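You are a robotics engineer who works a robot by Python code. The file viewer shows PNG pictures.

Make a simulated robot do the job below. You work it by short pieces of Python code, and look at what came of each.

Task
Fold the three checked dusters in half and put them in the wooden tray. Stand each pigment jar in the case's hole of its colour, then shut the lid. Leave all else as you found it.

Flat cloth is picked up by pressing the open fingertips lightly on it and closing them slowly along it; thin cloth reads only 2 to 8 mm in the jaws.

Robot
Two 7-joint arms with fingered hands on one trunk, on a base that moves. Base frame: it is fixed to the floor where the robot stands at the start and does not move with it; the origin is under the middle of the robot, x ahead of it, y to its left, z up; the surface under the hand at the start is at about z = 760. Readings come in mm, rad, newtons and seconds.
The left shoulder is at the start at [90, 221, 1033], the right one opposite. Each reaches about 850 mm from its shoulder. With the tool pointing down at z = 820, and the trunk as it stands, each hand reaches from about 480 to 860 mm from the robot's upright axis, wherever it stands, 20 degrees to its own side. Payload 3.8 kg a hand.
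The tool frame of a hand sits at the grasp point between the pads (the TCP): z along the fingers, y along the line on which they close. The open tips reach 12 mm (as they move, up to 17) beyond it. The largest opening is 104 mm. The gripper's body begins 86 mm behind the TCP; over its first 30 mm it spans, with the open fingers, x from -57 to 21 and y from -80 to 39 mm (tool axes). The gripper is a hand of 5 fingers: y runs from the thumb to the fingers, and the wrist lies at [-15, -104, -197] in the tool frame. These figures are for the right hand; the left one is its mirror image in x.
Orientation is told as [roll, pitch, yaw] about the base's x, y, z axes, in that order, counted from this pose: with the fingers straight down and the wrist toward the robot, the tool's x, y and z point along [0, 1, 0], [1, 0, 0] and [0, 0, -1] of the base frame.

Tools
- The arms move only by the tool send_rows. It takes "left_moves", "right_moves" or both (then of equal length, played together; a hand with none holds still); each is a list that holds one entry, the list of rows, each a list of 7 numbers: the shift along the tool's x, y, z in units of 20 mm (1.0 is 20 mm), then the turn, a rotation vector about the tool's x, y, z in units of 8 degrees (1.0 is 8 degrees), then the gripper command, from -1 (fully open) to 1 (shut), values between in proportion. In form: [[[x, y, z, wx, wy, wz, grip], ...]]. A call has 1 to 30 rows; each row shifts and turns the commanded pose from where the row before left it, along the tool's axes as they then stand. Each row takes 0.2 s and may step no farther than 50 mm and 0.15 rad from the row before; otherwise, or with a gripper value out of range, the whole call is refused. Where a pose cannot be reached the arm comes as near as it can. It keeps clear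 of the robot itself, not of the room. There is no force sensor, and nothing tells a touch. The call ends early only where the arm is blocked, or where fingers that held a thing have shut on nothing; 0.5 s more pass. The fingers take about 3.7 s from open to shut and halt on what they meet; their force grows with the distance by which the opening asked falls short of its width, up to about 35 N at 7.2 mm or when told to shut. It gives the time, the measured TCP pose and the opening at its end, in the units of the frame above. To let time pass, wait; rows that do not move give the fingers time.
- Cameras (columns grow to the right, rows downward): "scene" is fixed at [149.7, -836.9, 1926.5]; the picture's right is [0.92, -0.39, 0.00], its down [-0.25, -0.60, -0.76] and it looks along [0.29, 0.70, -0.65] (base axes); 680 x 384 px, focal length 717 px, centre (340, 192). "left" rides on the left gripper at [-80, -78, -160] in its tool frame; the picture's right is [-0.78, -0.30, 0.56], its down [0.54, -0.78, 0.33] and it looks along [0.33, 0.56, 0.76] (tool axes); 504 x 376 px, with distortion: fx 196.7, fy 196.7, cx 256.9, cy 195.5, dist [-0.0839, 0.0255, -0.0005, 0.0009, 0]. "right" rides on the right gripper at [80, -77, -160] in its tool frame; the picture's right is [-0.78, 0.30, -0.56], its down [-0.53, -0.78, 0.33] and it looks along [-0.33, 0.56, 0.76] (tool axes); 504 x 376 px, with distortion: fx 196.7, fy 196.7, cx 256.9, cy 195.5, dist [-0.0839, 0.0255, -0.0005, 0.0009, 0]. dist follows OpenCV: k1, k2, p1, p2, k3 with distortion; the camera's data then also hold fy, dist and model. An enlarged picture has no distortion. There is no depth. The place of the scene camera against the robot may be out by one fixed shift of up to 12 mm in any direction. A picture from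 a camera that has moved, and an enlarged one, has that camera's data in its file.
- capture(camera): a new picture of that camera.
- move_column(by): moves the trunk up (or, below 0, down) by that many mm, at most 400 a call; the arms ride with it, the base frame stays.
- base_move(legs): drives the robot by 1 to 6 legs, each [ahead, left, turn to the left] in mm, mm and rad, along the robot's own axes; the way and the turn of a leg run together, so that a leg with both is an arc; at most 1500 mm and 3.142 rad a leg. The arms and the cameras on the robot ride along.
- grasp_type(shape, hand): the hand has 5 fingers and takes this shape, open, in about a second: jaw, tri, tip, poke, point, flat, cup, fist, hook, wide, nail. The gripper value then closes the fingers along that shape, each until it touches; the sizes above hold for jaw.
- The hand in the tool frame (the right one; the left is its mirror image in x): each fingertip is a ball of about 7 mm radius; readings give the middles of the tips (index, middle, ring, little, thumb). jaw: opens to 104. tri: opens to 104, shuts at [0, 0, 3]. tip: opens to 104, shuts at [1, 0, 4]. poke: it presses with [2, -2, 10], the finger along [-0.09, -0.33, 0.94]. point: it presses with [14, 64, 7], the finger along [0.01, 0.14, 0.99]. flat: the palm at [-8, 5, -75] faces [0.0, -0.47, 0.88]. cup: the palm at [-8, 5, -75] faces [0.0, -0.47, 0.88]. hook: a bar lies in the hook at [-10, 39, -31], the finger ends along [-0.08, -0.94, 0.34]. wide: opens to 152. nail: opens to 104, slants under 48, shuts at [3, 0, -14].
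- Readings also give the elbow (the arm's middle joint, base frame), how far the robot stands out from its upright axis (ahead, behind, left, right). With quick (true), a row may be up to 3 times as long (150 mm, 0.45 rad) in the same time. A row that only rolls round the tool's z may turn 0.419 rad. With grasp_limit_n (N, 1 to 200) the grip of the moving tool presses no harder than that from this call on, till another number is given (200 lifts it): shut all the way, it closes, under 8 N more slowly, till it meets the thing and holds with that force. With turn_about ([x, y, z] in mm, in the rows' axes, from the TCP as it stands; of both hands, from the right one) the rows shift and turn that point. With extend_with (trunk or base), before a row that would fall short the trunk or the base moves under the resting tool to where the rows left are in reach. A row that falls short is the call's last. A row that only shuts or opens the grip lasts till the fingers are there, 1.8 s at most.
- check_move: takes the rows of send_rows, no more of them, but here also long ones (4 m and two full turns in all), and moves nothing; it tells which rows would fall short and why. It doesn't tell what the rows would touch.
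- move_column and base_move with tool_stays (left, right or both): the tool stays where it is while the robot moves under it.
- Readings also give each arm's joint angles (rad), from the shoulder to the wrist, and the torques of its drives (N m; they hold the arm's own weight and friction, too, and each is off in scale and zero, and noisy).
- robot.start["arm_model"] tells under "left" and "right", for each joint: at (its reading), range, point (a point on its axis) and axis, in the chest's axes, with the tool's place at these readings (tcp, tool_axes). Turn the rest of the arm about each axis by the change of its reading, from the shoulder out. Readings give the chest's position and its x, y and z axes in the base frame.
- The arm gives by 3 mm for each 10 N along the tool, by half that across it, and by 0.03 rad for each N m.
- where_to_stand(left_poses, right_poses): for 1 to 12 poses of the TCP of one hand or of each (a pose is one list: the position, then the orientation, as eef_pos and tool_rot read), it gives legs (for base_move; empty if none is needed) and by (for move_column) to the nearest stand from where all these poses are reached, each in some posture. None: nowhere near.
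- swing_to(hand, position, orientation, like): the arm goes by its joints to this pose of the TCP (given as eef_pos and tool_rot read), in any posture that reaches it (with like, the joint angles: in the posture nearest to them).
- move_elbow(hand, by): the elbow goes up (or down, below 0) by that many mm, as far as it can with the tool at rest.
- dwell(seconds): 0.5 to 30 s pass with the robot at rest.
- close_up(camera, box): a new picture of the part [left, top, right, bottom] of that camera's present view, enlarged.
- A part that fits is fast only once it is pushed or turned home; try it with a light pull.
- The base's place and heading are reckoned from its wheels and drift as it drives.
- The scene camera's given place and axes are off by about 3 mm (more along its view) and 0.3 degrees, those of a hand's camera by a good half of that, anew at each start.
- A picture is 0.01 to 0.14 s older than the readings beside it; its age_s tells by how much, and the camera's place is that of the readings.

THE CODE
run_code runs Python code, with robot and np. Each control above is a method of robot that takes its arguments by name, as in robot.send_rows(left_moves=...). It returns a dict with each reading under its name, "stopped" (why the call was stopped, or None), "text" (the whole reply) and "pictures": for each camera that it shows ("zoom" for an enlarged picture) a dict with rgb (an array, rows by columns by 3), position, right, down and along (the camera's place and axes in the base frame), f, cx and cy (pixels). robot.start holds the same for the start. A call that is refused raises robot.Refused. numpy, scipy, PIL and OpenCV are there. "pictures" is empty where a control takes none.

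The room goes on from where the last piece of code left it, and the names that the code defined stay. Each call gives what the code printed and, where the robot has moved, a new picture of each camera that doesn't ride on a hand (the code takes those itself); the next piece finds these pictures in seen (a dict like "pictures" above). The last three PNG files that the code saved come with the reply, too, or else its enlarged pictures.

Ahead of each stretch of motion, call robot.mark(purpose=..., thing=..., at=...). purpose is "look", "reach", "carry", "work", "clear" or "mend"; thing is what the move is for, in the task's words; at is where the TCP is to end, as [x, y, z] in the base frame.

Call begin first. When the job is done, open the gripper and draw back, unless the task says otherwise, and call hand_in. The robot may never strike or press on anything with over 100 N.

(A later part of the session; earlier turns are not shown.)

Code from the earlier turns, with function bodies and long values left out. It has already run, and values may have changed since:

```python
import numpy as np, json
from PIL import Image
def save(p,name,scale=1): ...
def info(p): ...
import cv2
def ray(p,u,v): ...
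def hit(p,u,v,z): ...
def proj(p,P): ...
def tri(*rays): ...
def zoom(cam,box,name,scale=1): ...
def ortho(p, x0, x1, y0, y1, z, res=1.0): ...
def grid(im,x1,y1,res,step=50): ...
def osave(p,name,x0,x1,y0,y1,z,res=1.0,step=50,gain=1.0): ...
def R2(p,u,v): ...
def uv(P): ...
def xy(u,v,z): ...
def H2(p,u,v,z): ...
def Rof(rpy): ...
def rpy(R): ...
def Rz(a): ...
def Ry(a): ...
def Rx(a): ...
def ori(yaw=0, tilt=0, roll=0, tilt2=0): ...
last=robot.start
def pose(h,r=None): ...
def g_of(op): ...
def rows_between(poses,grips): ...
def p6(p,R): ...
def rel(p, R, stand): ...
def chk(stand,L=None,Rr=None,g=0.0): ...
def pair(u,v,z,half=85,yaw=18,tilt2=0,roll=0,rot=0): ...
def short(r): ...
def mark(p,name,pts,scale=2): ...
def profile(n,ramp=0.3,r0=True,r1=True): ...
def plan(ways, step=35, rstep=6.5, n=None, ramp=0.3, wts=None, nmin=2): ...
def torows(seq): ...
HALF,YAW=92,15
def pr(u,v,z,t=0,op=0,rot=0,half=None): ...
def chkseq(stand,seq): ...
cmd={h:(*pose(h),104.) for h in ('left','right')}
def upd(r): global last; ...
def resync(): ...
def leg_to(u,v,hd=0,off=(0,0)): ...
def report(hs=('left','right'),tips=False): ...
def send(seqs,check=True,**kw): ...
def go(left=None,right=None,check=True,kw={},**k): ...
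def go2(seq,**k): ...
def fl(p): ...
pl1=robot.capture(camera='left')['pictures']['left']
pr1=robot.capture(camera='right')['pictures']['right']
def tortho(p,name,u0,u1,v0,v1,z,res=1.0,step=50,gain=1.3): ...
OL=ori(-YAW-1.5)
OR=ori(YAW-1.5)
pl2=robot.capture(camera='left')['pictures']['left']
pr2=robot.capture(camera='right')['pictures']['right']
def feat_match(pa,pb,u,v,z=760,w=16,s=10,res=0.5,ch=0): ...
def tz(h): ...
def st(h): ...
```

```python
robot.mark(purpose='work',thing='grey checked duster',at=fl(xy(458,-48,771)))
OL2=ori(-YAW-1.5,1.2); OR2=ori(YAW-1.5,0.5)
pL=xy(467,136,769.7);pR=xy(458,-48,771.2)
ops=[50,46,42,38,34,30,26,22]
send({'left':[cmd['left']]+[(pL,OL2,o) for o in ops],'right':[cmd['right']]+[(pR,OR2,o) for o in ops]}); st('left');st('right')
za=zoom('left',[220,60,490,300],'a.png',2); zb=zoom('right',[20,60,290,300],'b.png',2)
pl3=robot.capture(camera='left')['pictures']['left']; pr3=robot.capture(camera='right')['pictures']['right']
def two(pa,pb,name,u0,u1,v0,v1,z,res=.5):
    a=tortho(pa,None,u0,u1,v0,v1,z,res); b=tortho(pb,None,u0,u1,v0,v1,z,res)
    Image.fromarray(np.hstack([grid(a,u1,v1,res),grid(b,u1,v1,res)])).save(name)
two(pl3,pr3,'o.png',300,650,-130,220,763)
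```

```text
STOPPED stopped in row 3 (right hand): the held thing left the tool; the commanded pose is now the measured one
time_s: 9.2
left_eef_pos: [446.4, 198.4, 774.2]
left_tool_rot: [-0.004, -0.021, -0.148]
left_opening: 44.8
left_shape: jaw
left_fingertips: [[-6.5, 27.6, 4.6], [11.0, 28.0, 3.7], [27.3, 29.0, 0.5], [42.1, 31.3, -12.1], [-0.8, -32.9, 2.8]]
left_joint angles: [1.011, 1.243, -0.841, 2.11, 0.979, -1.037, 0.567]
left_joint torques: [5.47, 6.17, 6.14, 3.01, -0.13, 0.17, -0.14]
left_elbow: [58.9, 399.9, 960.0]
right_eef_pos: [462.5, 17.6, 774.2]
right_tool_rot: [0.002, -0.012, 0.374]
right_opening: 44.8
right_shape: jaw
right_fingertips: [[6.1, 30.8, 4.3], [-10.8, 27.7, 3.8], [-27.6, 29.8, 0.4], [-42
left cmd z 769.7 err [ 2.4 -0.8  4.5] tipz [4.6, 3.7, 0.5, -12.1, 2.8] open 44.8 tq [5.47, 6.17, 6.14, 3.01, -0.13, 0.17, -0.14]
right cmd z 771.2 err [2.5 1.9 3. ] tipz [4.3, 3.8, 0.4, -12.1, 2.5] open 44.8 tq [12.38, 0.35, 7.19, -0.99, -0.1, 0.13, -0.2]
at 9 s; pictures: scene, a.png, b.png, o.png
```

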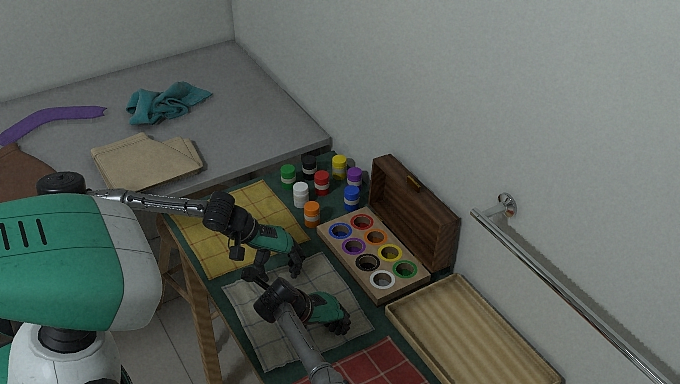

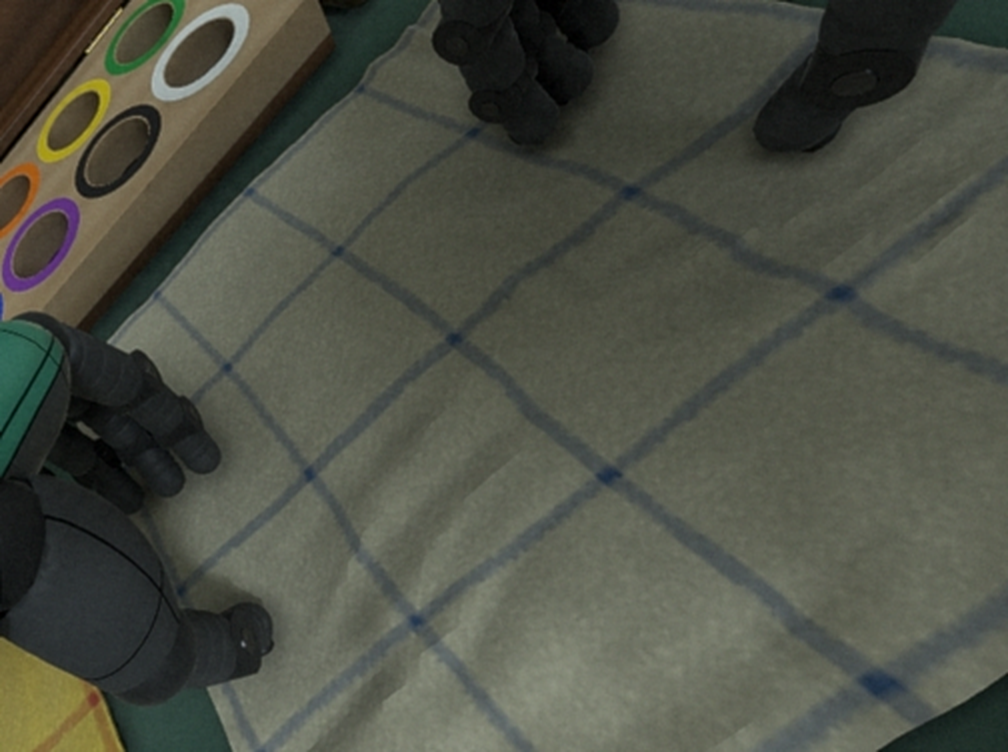

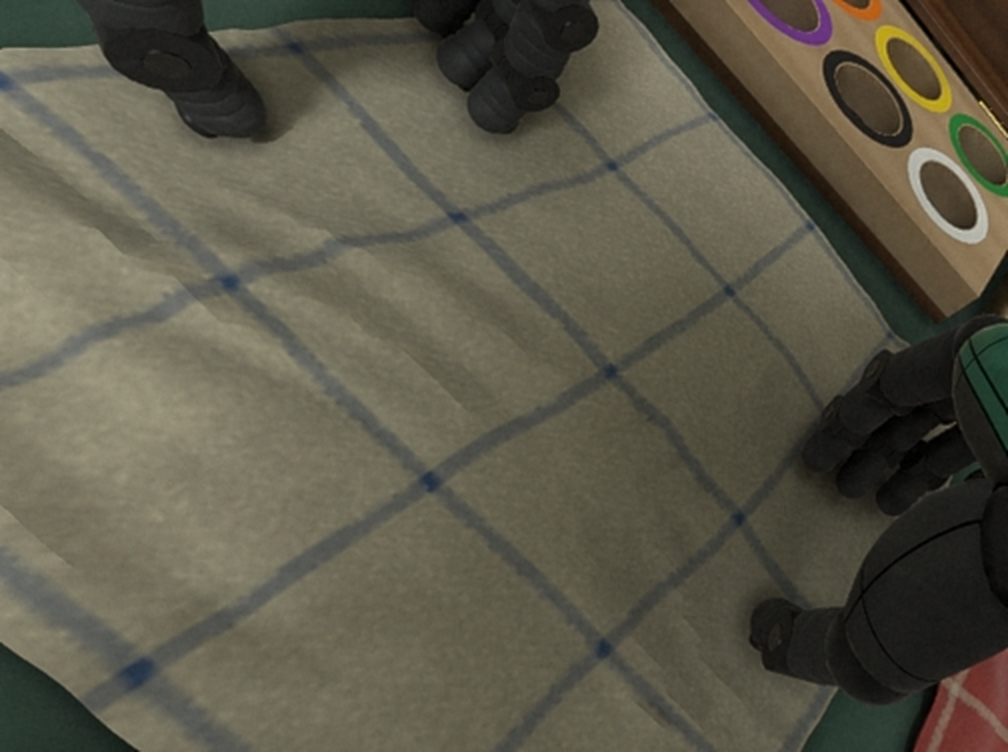

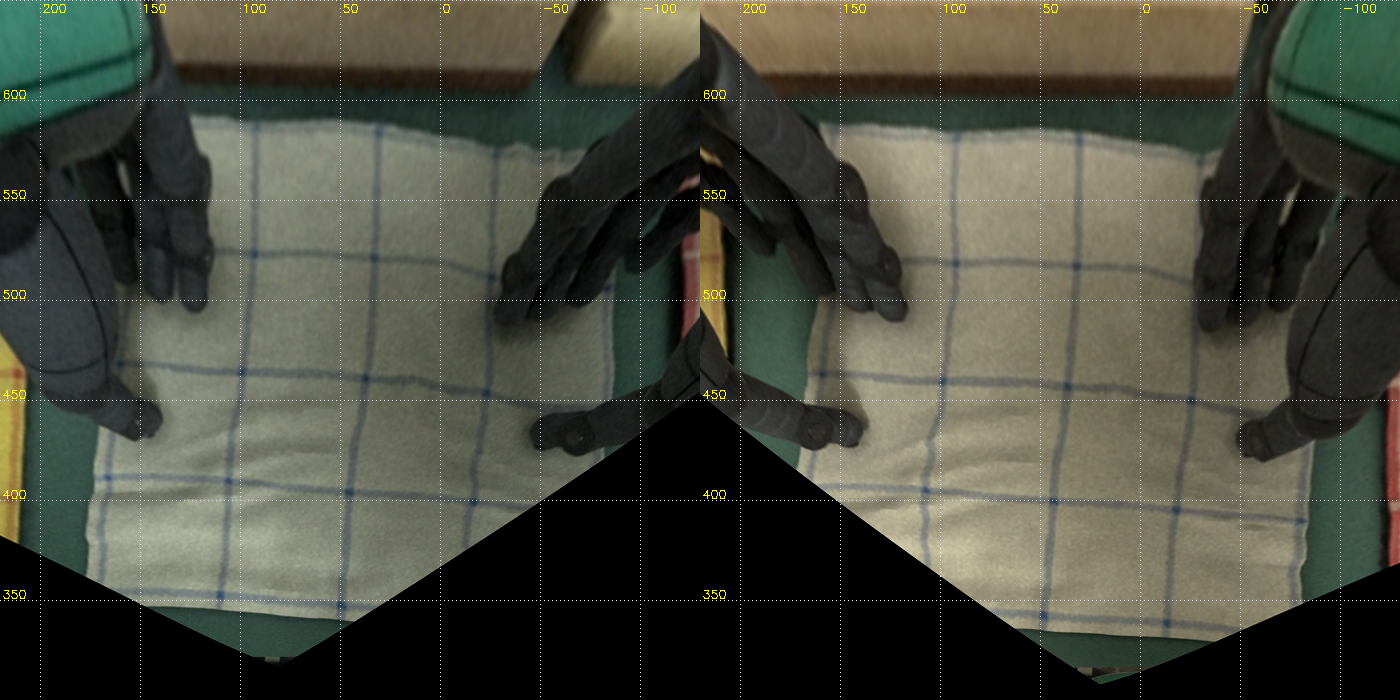

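```python
resync(); cmd['left']=(*cmd['left'][:2],45); cmd['right']=(*cmd['right'][:2],45)
robot.mark(purpose='mend',thing='grey checked duster',at=fl(xy(448,-49,772.5)))
OR2=ori(YAW-1.5,0.8); OL2=ori(-YAW-1.5,1.0)
go(left=[(xy(468,135,776),OL2,50),(xy(467,135,776),OL2,50),(xy(467,135,772.3),OL2,50)],right=[(xy(458,-47,780),OR2,50),(xy(449,-49,780),OR2,50),(xy(448,-49,772.8),OR2,50)],n=5); st('left');st('right')
pl3=robot.capture(camera='left')['pictures']['left']; pr3=robot.capture(camera='right')['pictures']['right']
two(pl3,pr3,'o.png',300,650,-130,220,763)
print(last['left_fingertips'],last['right_fingertips'])
```

```text
rows 5 t 10.8
left cmd z 772.3 err [-1.8  0.4  1.5] tipz [3.8, 3.9, 0.0, -12.1, 2.3] open 52.2 tq [5.83, 4.34, 5.8, 1.86, -0.25, 0.4, -0.16]
right cmd z 772.8 err [-1.5 -0.4  1.1] tipz [3.9, 4.8, 0.4, -12.2, 2.6] open 50.3 tq [11.85, 0.41, 7.2, -1.09, -0.47, -0.03, -0.18]
[[-5.8, 32.0, 3.8], [10.9, 31.3, 3.9], [26.9, 33.2, 0.0], [42.7, 33.9, -12.1], [0.0, -35.0, 2.3]] [[5.2, 31.7, 3.9], [-10.9, 31.9, 4.8], [-26.9, 32.1, 0.4], [-43.2, 35.5, -12.2], [0.0, -34.1, 2.6]]
at 11 s; pictures: scene, o.png
```

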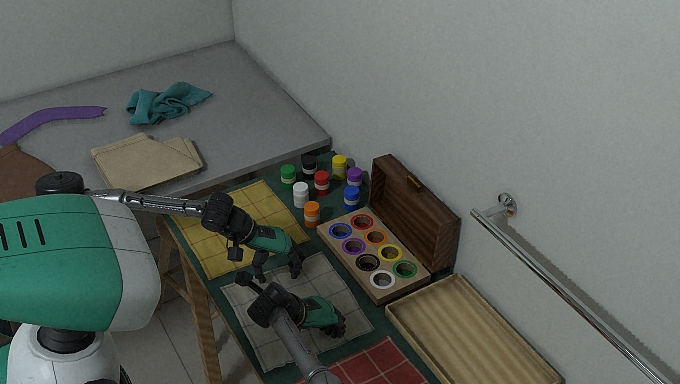

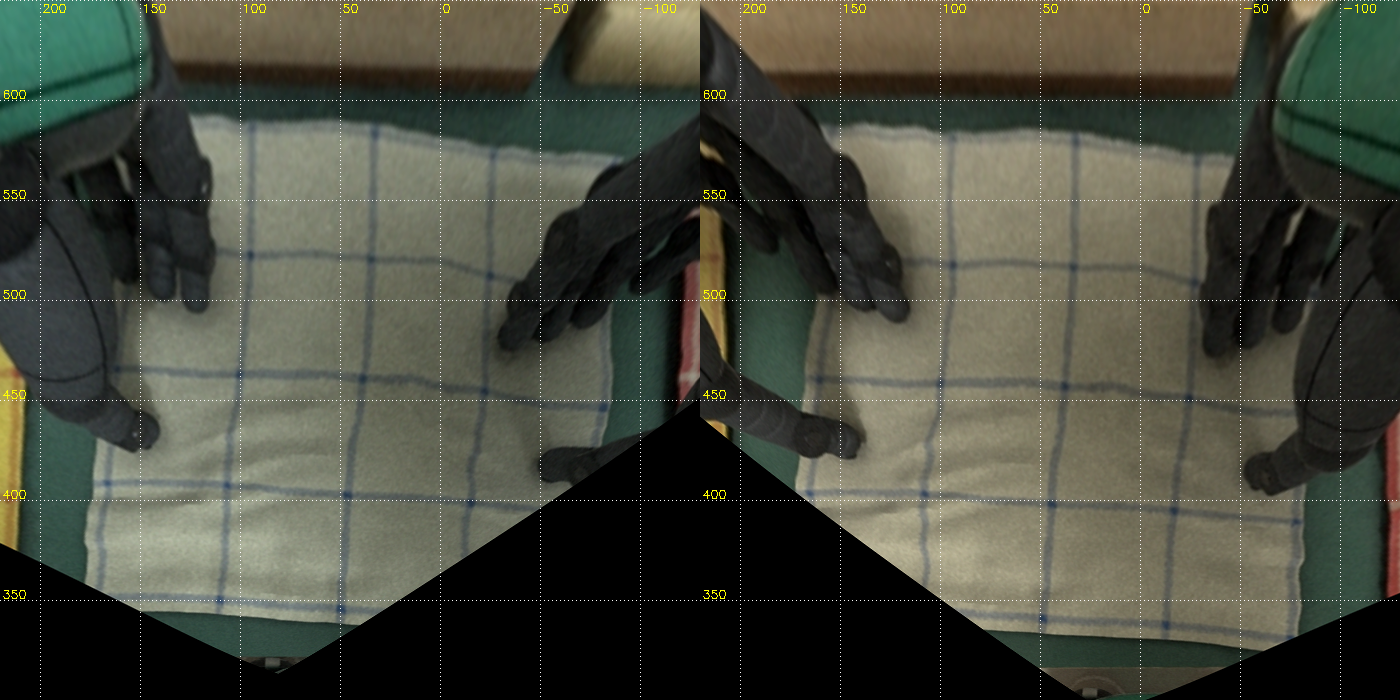

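```python
robot.mark(purpose='work',thing='grey checked duster',at=fl(xy(448,-49,772.5)))
def grip(left=None,right=None,n=1,**kw):
    s={}
    if left is not None: s['left']=[cmd['left']]+[(*cmd['left'][:2],left)]*n
    if right is not None: s['right']=[cmd['right']]+[(*cmd['right'][:2],right)]*n
    ok=send(s,False,**kw); print('t',last['time_s']); return ok
grip(24,24); st('left');st('right')
print(last['left_fingertips'],last['right_fingertips'])
za=zoom('left',[220,60,490,300],'a.png',2); zb=zoom('right',[20,60,290,300],'b.png',2)
pl3=robot.capture(camera='left')['pictures']['left']; pr3=robot.capture(camera='right')['pictures']['right']
two(pl3,pr3,'o.png',300,650,-130,220,763)
```

```text
STOPPED stopped in row 1 (right hand): the held thing left the tool; the commanded pose is now the measured one
time_s: 13.0
left_eef_pos: [443.2, 198.0, 772.8]
left_tool_rot: [-0.004, -0.023, -0.15]
left_opening: 11.8
left_shape: jaw
left_fingertips: [[-4.3, 7.3, 3.1], [10.4, 11.2, 3.1], [27.2, 7.6, -0.1], [42.5, 9.0, -11.3], [-0.7, -7.9, -0.4]]
left_joint angles: [1.002, 1.25, -0.841, 2.121, 0.974, -1.028, 0.574]
left_joint torques: [6.27, 4.82, 6.76, 2.89, -0.14, 0.19, -0.08]
left_elbow: [56.8, 400.9, 960.9]
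right_eef_pos: [451.5, 13.2, 774.8]
right_tool_rot: [0.002, -0.011, 0.372]
right_opening: 24.4
right_shape: jaw
right_fingertips: [[6.6, 19.7, 3.9], [-10.6, 20.0, 4.0], [-27.2, 20.3, 1.4], [-41.1
t 13.0
left cmd z 772.3 err [-0.8  0.2  0.5] tipz [3.1, 3.1, -0.1, -11.3, -0.4] open 11.8 tq [6.27, 4.82, 6.76, 2.89, -0.14, 0.19, -0.08]
right cmd z 772.8 err [1. 0. 2.] tipz [3.9, 4.0, 1.4, -12.5, 2.9] open 24.4 tq [12.25, -0.1, 7.51, -0.35, -0.45, -0.06, -0.11]
[[-4.3, 7.3, 3.1], [10.4, 11.2, 3.1], [27.2, 7.6, -0.1], [42.5, 9.0, -11.3], [-0.7, -7.9, -0.4]] [[6.6, 19.7, 3.9], [-10.6, 20.0, 4.0], [-27.2, 20.3, 1.4], [-41.1, 22.0, -12.5], [0.5, -23.3, 2.9]]
at 13 s; pictures: scene, a.png, b.png, o.png
```

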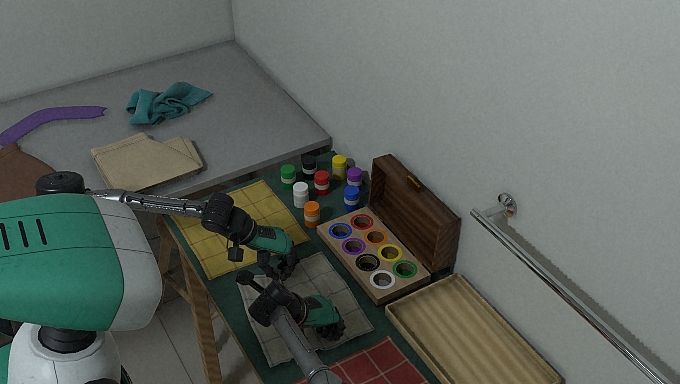

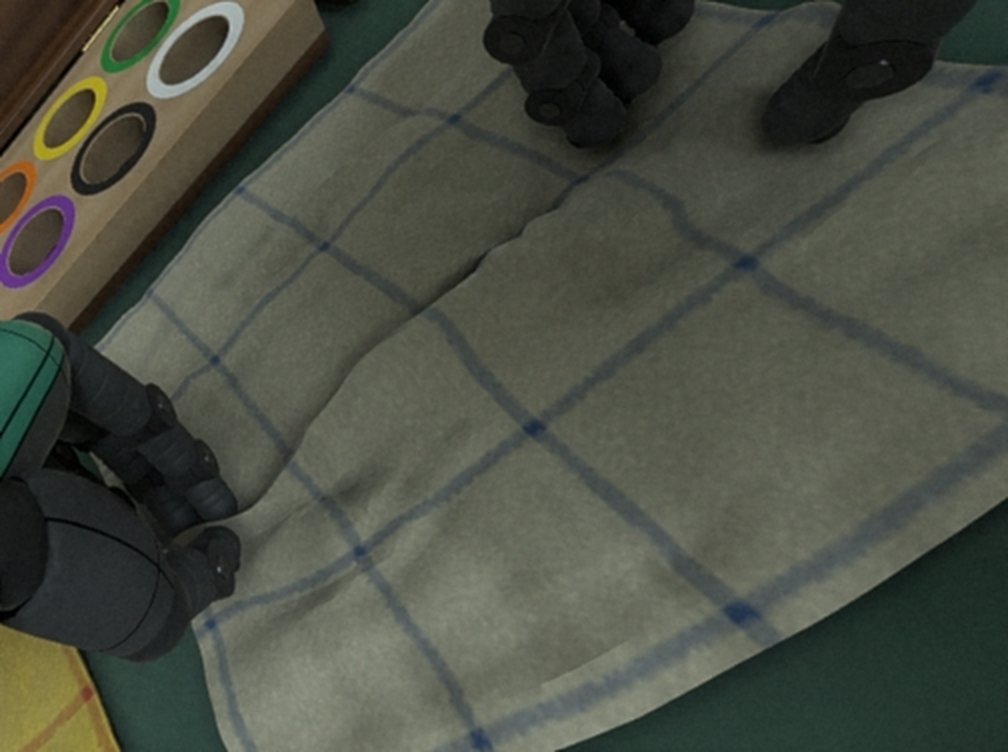

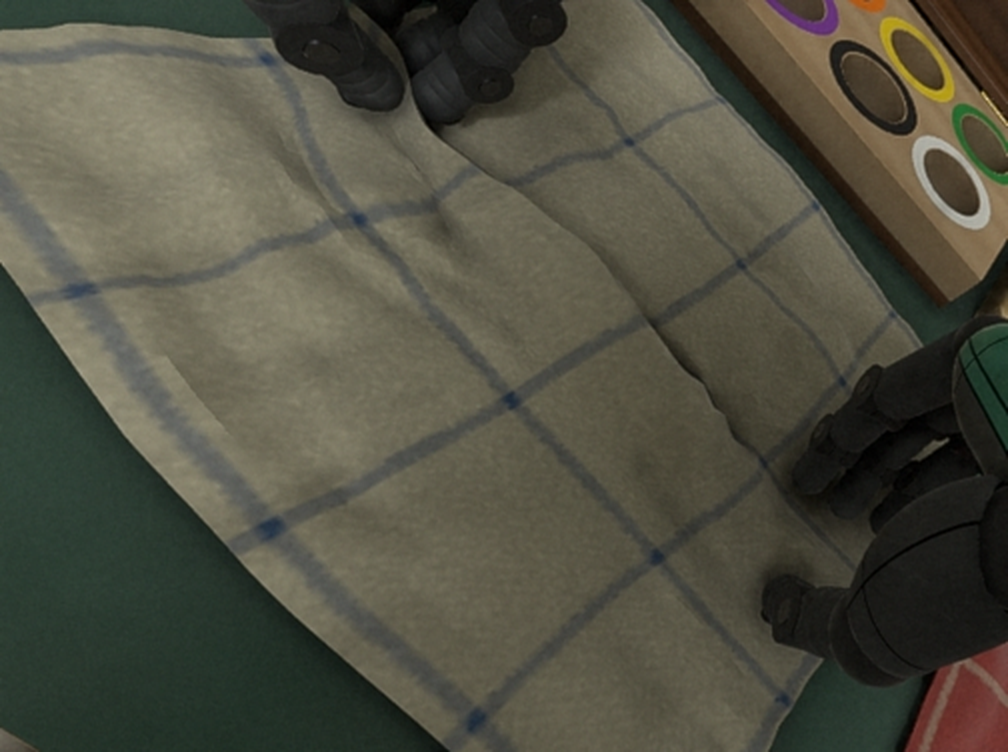

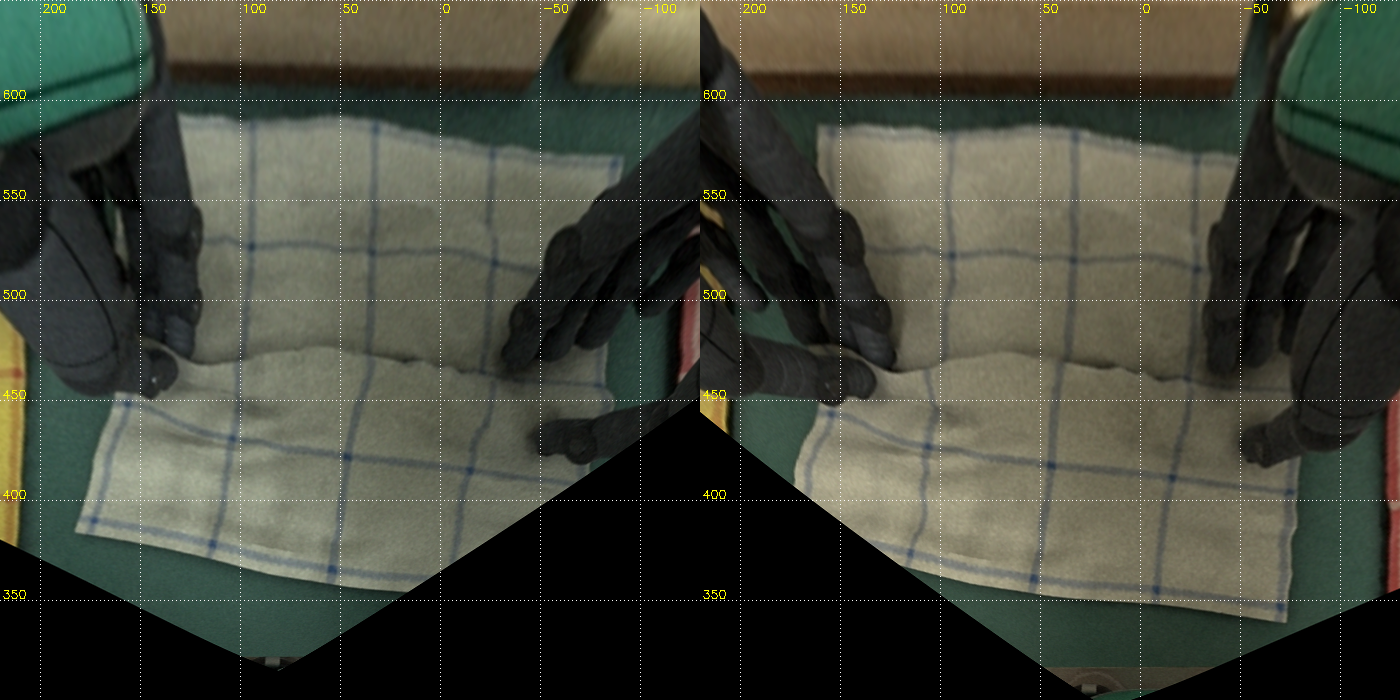

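```python
resync(); cmd['left']=(*cmd['left'][:2],12); cmd['right']=(*cmd['right'][:2],24)
robot.mark(purpose='mend',thing='grey checked duster',at=fl(xy(466,135,772)))
OL3=ori(-YAW-1.5,2.5)
pL=xy(465,135,771.5)
send({'left':[cmd['left']]+[(pL,OL3,o) for o in (17,22,28,34,40,46,50,50)]}); st('left');st('right')
print(last['left_fingertips'],last['right_fingertips'])
def look2(u0=300,u1=650,v0=-130,v1=220,z=763,res=.5):
    global pl3,pr3
    pl3=robot.capture(camera='left')['pictures']['left']; pr3=robot.capture(camera='right')['pictures']['right']
    two(pl3,pr3,'o.png',u0,u1,v0,v1,z,res)
za=zoom('left',[220,60,490,300],'a.png',2); zb=zoom('right',[20,60,290,300],'b.png',2)
look2()
```

```text
left cmd z 771.5 err [ 1.  -0.6  2.7] tipz [4.2, 3.7, -0.3, -12.4, 3.5] open 52.2 tq [4.1, 5.72, 4.37, 2.83, 0.16, -0.53, -0.17]
right cmd z 774.8 err [-0.3 -0.2 -0.4] tipz [4.4, 3.8, 1.4, -12.5, 3.1] open 22.6 tq [13.17, 0.25, 8.16, -1.15, -0.43, -0.16, -0.14]
[[-6.9, 32.0, 4.2], [10.9, 31.7, 3.7], [27.1, 33.2, -0.3], [42.3, 34.6, -12.4], [-0.2, -35.4, 3.5]] [[6.4, 19.2, 4.4], [-10.0, 18.5, 3.8], [-27.2, 20.3, 1.4], [-41.1, 22.0, -12.5], [0.1, -19.0, 3.1]]
at 16 s; pictures: scene, a.png, b.png, o.png
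```

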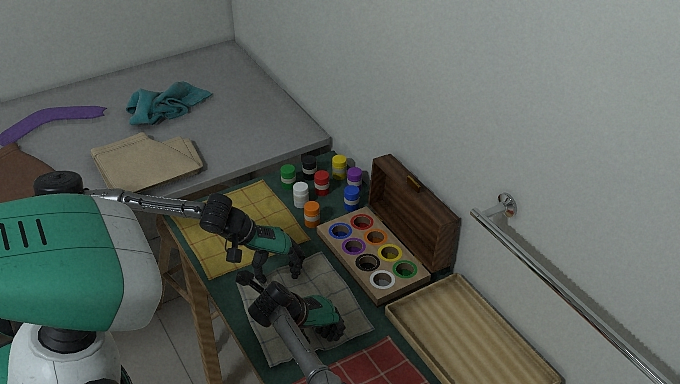

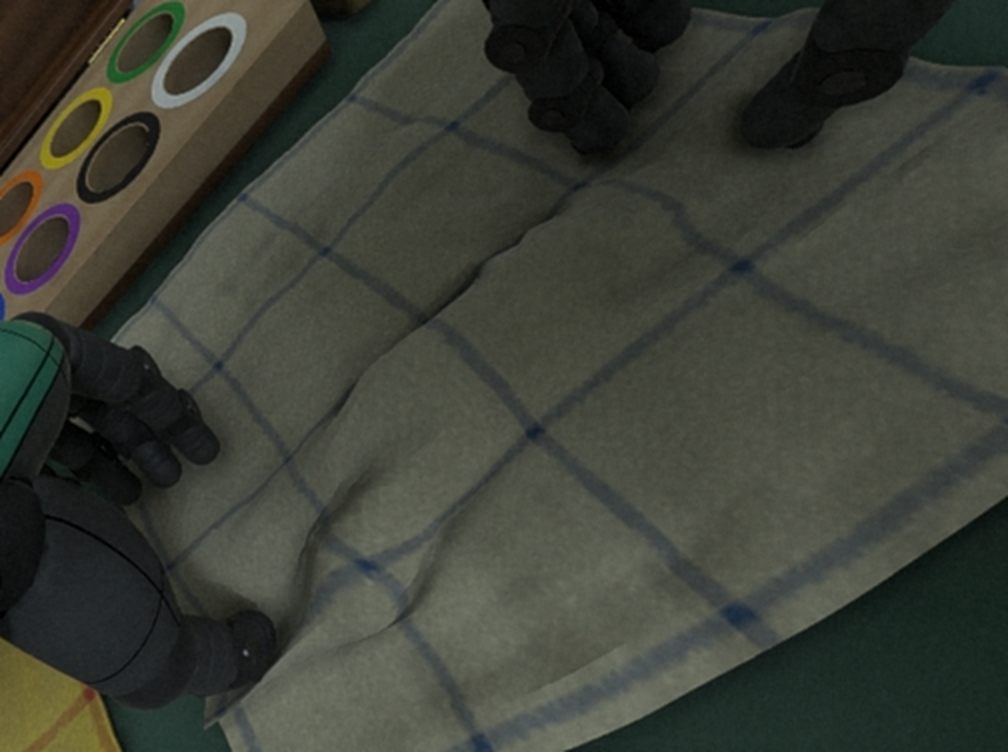

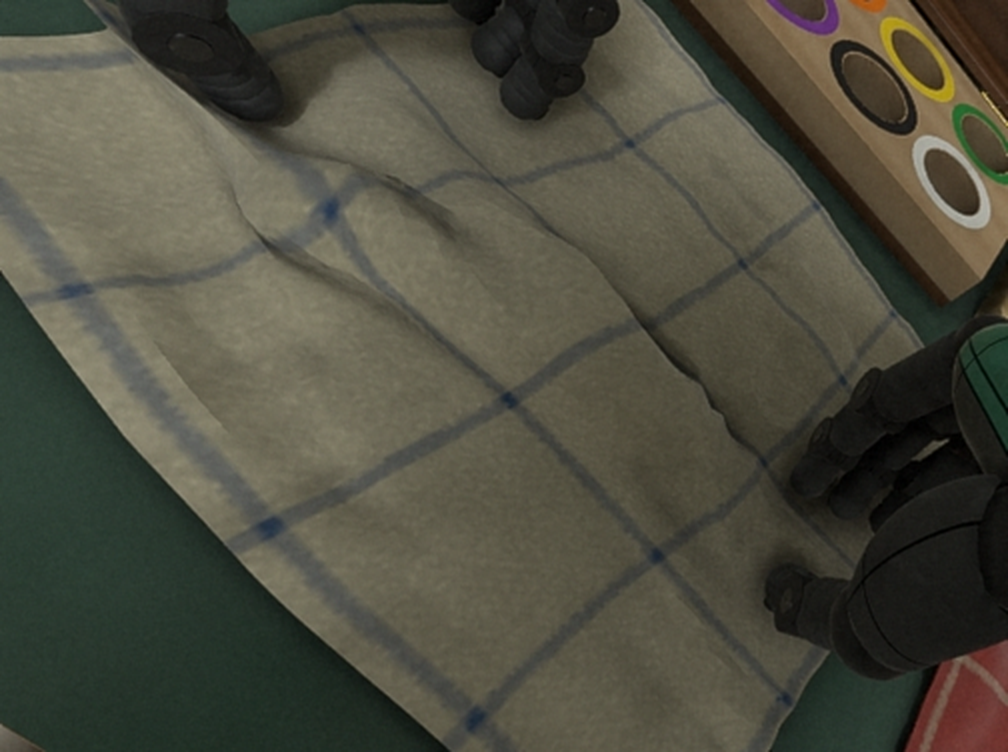

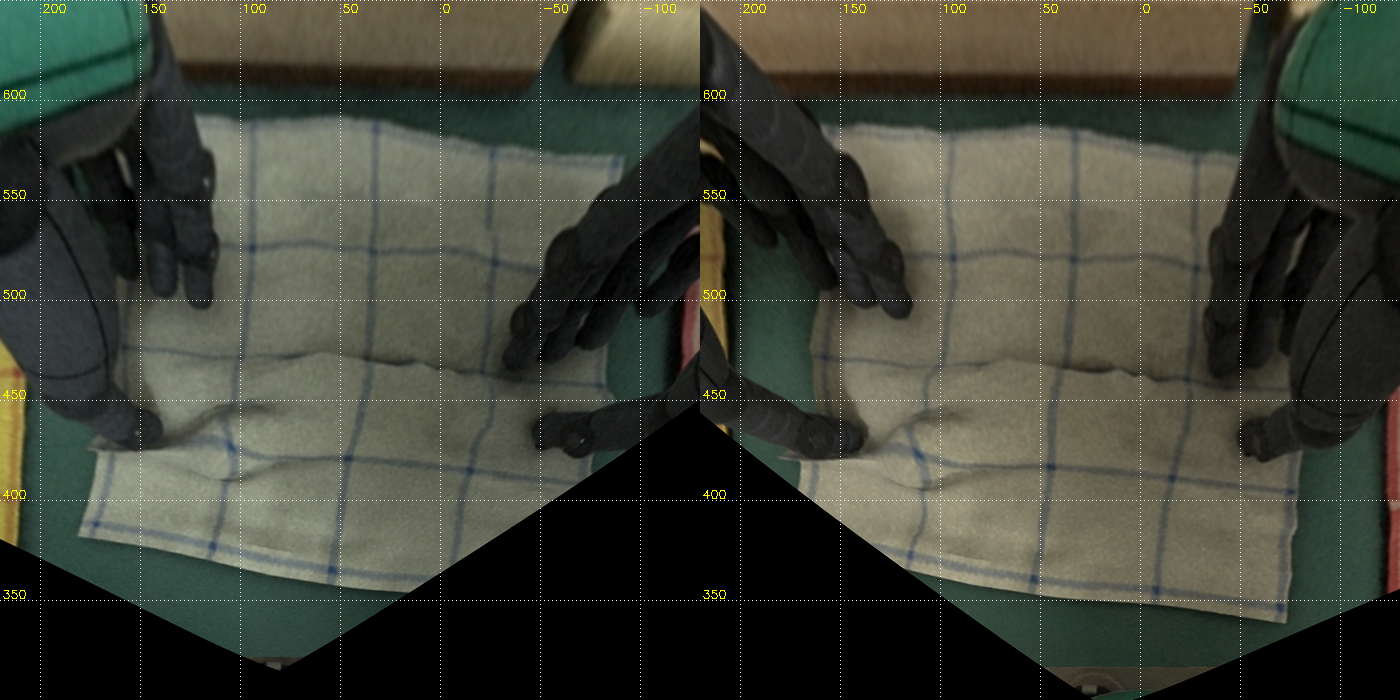

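```python
OL4=ori(-YAW-1.5,-1.5); OR3=ori(YAW-1.5,2.0); OR4=ori(YAW-1.5,-1.5)
send({'left':[cmd['left'],(xy(466,135,774),ori(-YAW-1.5,1.5),50),(xy(467,135,774),ori(-YAW-1.5,0),50),(xy(467,135,773),OL4,50),(xy(467,135,772),OL4,50),(xy(467,135,772),OL4,50)],
      'right':[cmd['right'],(xy(451,-48.5,776),OR3,29),(xy(454,-48,776),OR3,36),(xy(454,-48,775),ori(YAW-1.5,0),36),(xy(454,-48,772.3),OR4,36),(xy(454,-48,772.3),OR4,36)]}); st('left');st('right')
robot.mark(purpose='work',thing='grey checked duster',at=fl(xy(454,-48,772.5)))
grip(0,0); st('left');st('right')
print(last['left_fingertips'],last['right_fingertips'])
za=zoom('left',[220,60,490,300],'a.png',2); zb=zoom('right',[20,60,290,300],'b.png',2)
look2()
```

```text
left cmd z 772.0 err [ 0.1 -0.4  0.6] tipz [1.8, 3.0, 0.6, -12.3, -0.7] open 22.6 tq [6.45, 4.85, 6.85, 2.77, -0.04, -0.04, -0.13]
right cmd z 772.3 err [-0.5  0.5  2.4] tipz [3.9, 4.0, 0.8, -12.0, 2.7] open 35.1 tq [10.97, 0.18, 6.97, -1.22, -0.32, -0.09, -0.13]
t 20.8
left cmd z 772.0 err [-0.3 -0.6  0.3] tipz [1.7, 1.6, -0.4, -12.1, -5.4] open 12.6 tq [6.57, 4.96, 6.95, 2.57, -0.19, 0.17, -0.15]
right cmd z 772.3 err [-0.9  0.6  2. ] tipz [2.3, 3.8, 0.7, -12.0, 0.6] open 0.0 tq [11.76, 0.65, 6.95, -2.06, -0.49, -0.19, -0.08]
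[[-5.0, 16.8, 1.7], [10.6, 18.1, 1.6], [27.6, 19.6, -0.4], [43.4, 21.0, -12.1], [0.8, 15.2, -5.4]] [[5.1, 15.3, 2.3], [-13.0, 4.2, 3.8], [-28.0, 6.0, 0.7], [-42.2, 7.9, -12.0], [0.7, 1.8, 0.6]]
at 21 s; pictures: scene, a.png, b.png, o.png
```

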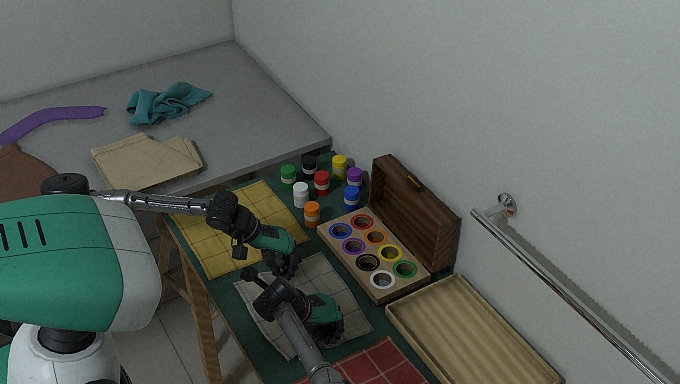

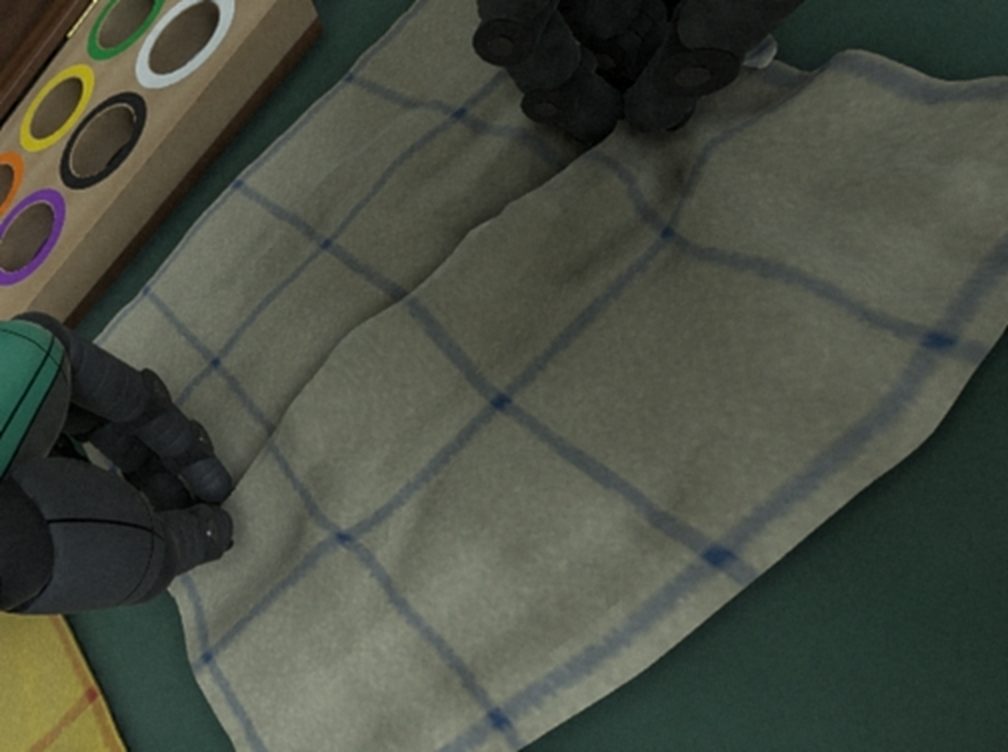

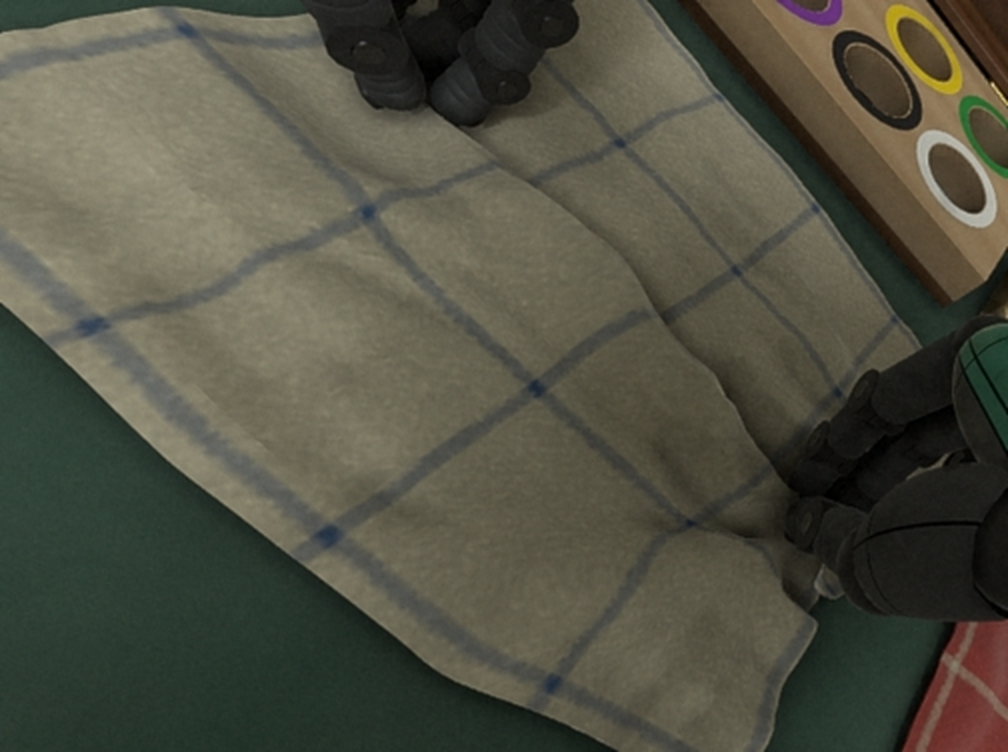

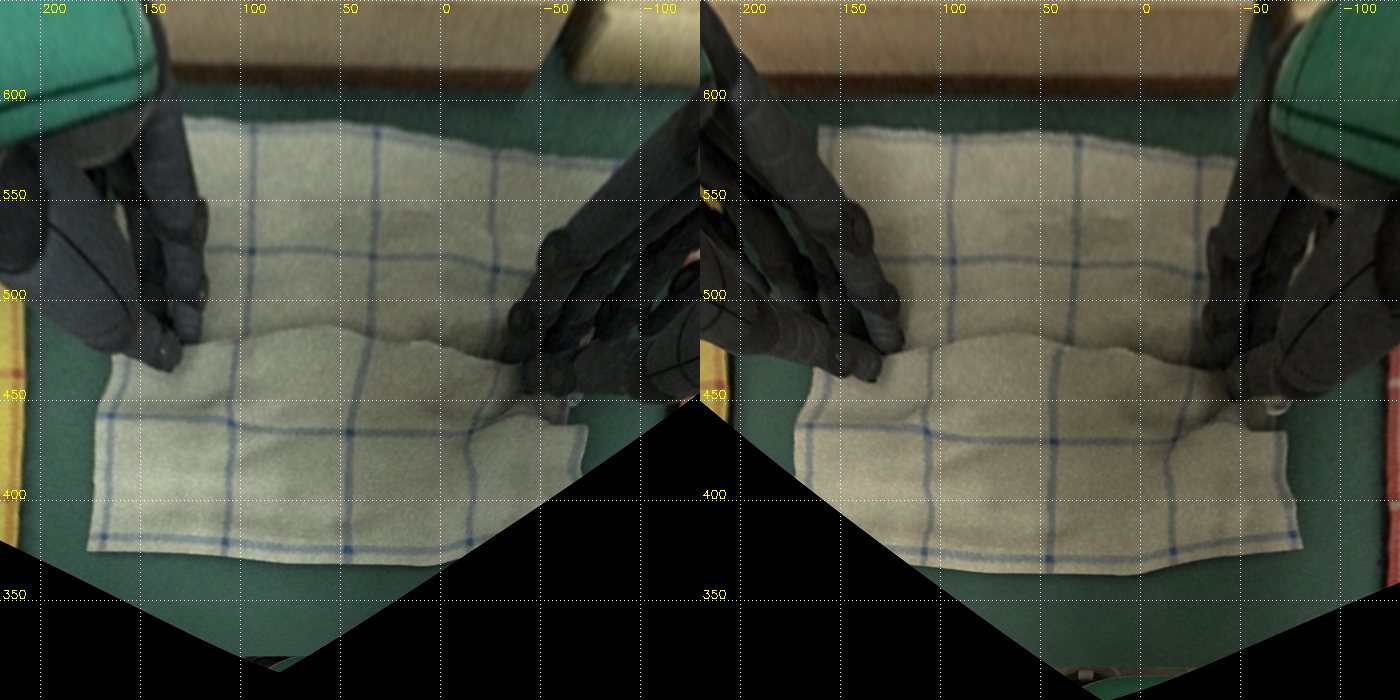

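```python
def tips(h):
    p,R=pose(h); return [p+R@np.array(t) for t in last[h+'_fingertips']]
za=zoom('left',[225,190,325,290],'a.png',2); zb=zoom('right',[180,190,280,290],'b.png',2)
zc_=zoom('right',[60,60,170,150],'c.png',2); zd=zoom('left',[335,60,445,150],'d.png',2)
def markim(p,pts,scale=2,gain=1.8):
    im=np.array(Image.fromarray(np.asarray(p['rgb']).astype(np.uint8)).resize((int(p['rgb'].shape[1]*scale),int(p['rgb'].shape[0]*scale)),Image.LANCZOS))
    im=np.clip(im*gain,0,255).astype(np.uint8)
    for P in pts:
        q=proj(p,P)*scale
        if abs(q).max()<5000: cv2.circle(im,(int(q[0]),int(q[1])),3,(255,0,0),-1)
    return im
T=tips('left')+tips('right')
Image.fromarray(np.vstack([np.hstack([markim(za,T,1.5),markim(zb,T,1.5)]),np.hstack([markim(zc_,T,1.5),markim(zd,T,1.5)])])).save('m.png')
import os
for f in ('a.png','b.png','c.png','d.png'): os.remove(f)
r=robot.capture(camera='left'); print(r['text'])
```

```text
taken
at 21 s; pictures: m.png
```

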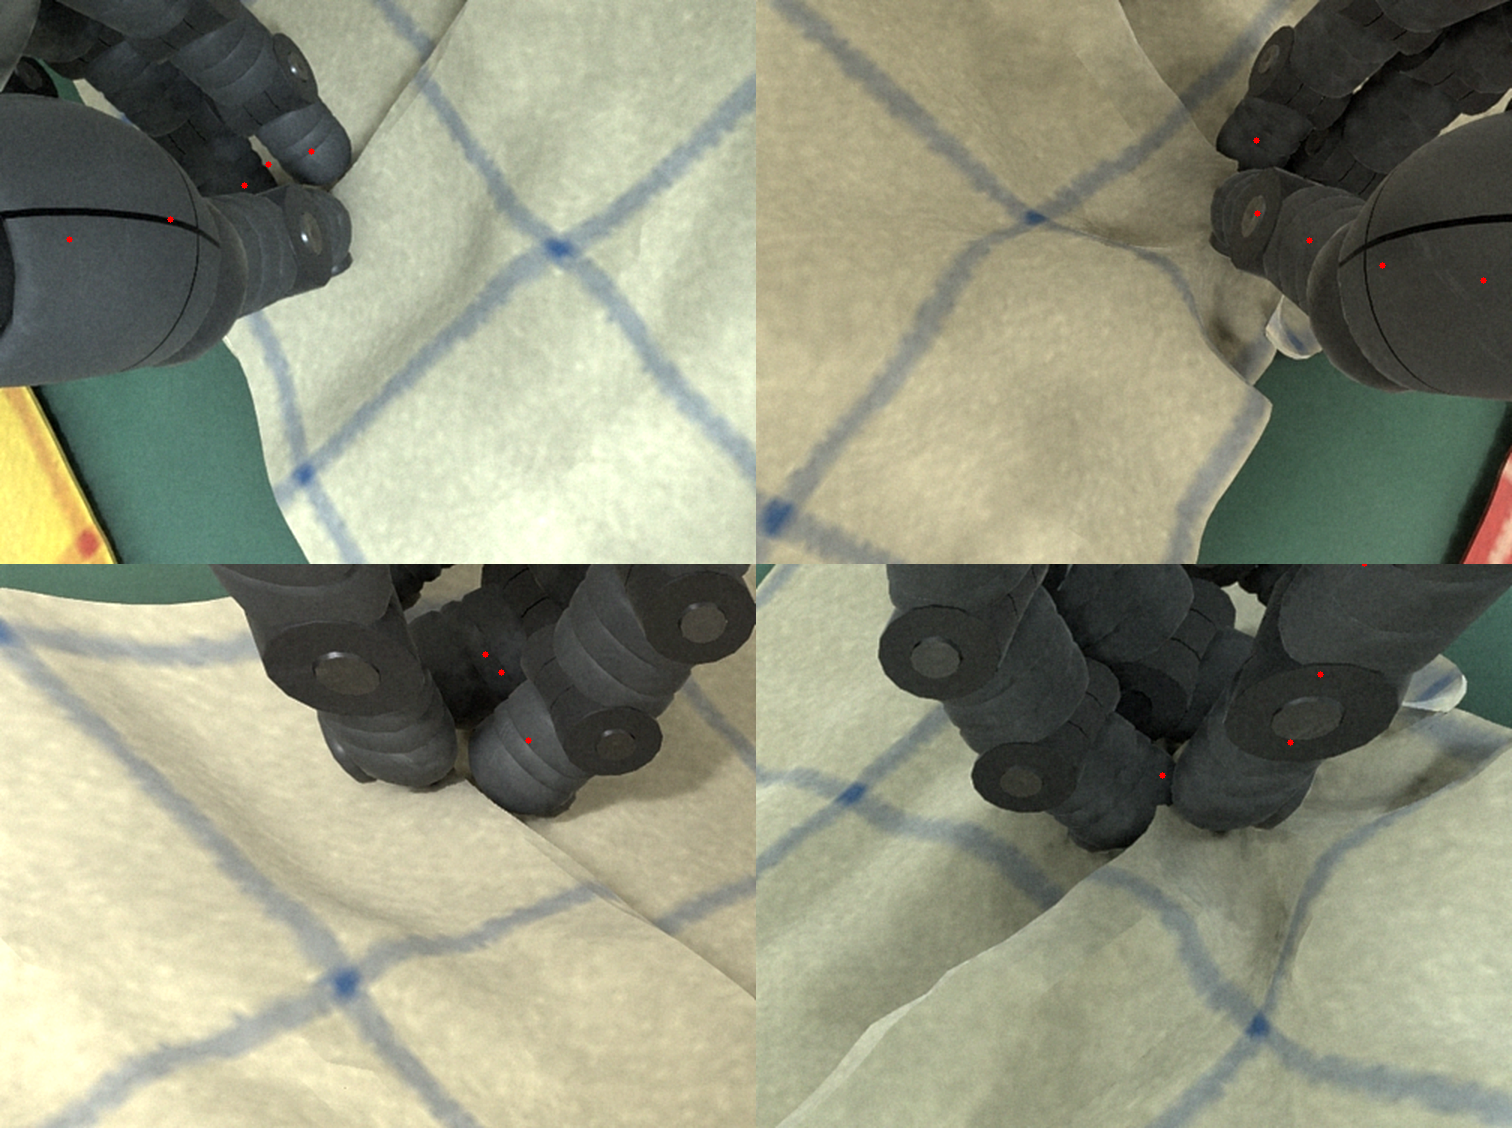

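```python
robot.mark(purpose='work',thing='grey checked duster',at=fl(xy(454,-48,800)))
go(left=[(xy(467,135,800),ori(-YAW-1.5),0)],right=[(xy(454,-48,800),ori(YAW-1.5),0)],n=4); st('left');st('right')
print(last['left_fingertips'],last['right_fingertips'])
za=zoom('left',[220,60,490,300],'a.png',2); zb=zoom('right',[20,60,290,300],'b.png',2)
```

```text
STOPPED stopped in row 4 (left hand): the held thing left the tool; the commanded pose is now the measured one
time_s: 22.4
left_eef_pos: [444.3, 198.2, 796.7]
left_tool_rot: [0.003, 0.002, -0.15]
left_opening: 0.0
left_shape: jaw
left_fingertips: [[-6.4, 11.3, 3.1], [10.0, 3.3, 3.7], [27.9, 2.6, 0.8], [41.6, 4.0, -11.7], [-1.4, 3.8, 2.0]]
left_joint angles: [1.056, 1.23, -0.813, 2.117, 1.035, -1.124, 0.545]
left_joint torques: [7.36, 4.32, 7.72, 2.75, -0.17, 0.49, -0.12]
left_elbow: [64.0, 400.0, 962.9]
right_eef_pos: [456.0, 14.6, 797.2]
right_tool_rot: [0.0, -0.002, 0.372]
right_opening: 0.0
right_shape: jaw
right_fingertips: [[6.7, 15.9, 3.3], [-10.3, 5.2, 5.0], [-28.0, 4.3, -0.3], [-41.7, 6.5, -11
rows 4 t 22.4
left cmd z 800.0 err [ 0.3  0.3 -3.3] tipz [3.1, 3.7, 0.8, -11.7, 2.0] open 0.0 tq [7.36, 4.32, 7.72, 2.75, -0.17, 0.49, -0.12]
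right cmd z 800.0 err [-0.3 -0.2 -2.8] tipz [3.3, 5.0, -0.3, -11.5, 0.6] open 0.0 tq [13.86, -0.22, 8.66, -1.63, -0.66, -0.11, -0.14]
[[-6.4, 11.3, 3.1], [10.0, 3.3, 3.7], [27.9, 2.6, 0.8], [41.6, 4.0, -11.7], [-1.4, 3.8, 2.0]] [[6.7, 15.9, 3.3], [-10.3, 5.2, 5.0], [-28.0, 4.3, -0.3], [-41.7, 6.5, -11.5], [2.8, 2.8, 0.6]]
at 23 s; pictures: scene, a.png, b.png
```

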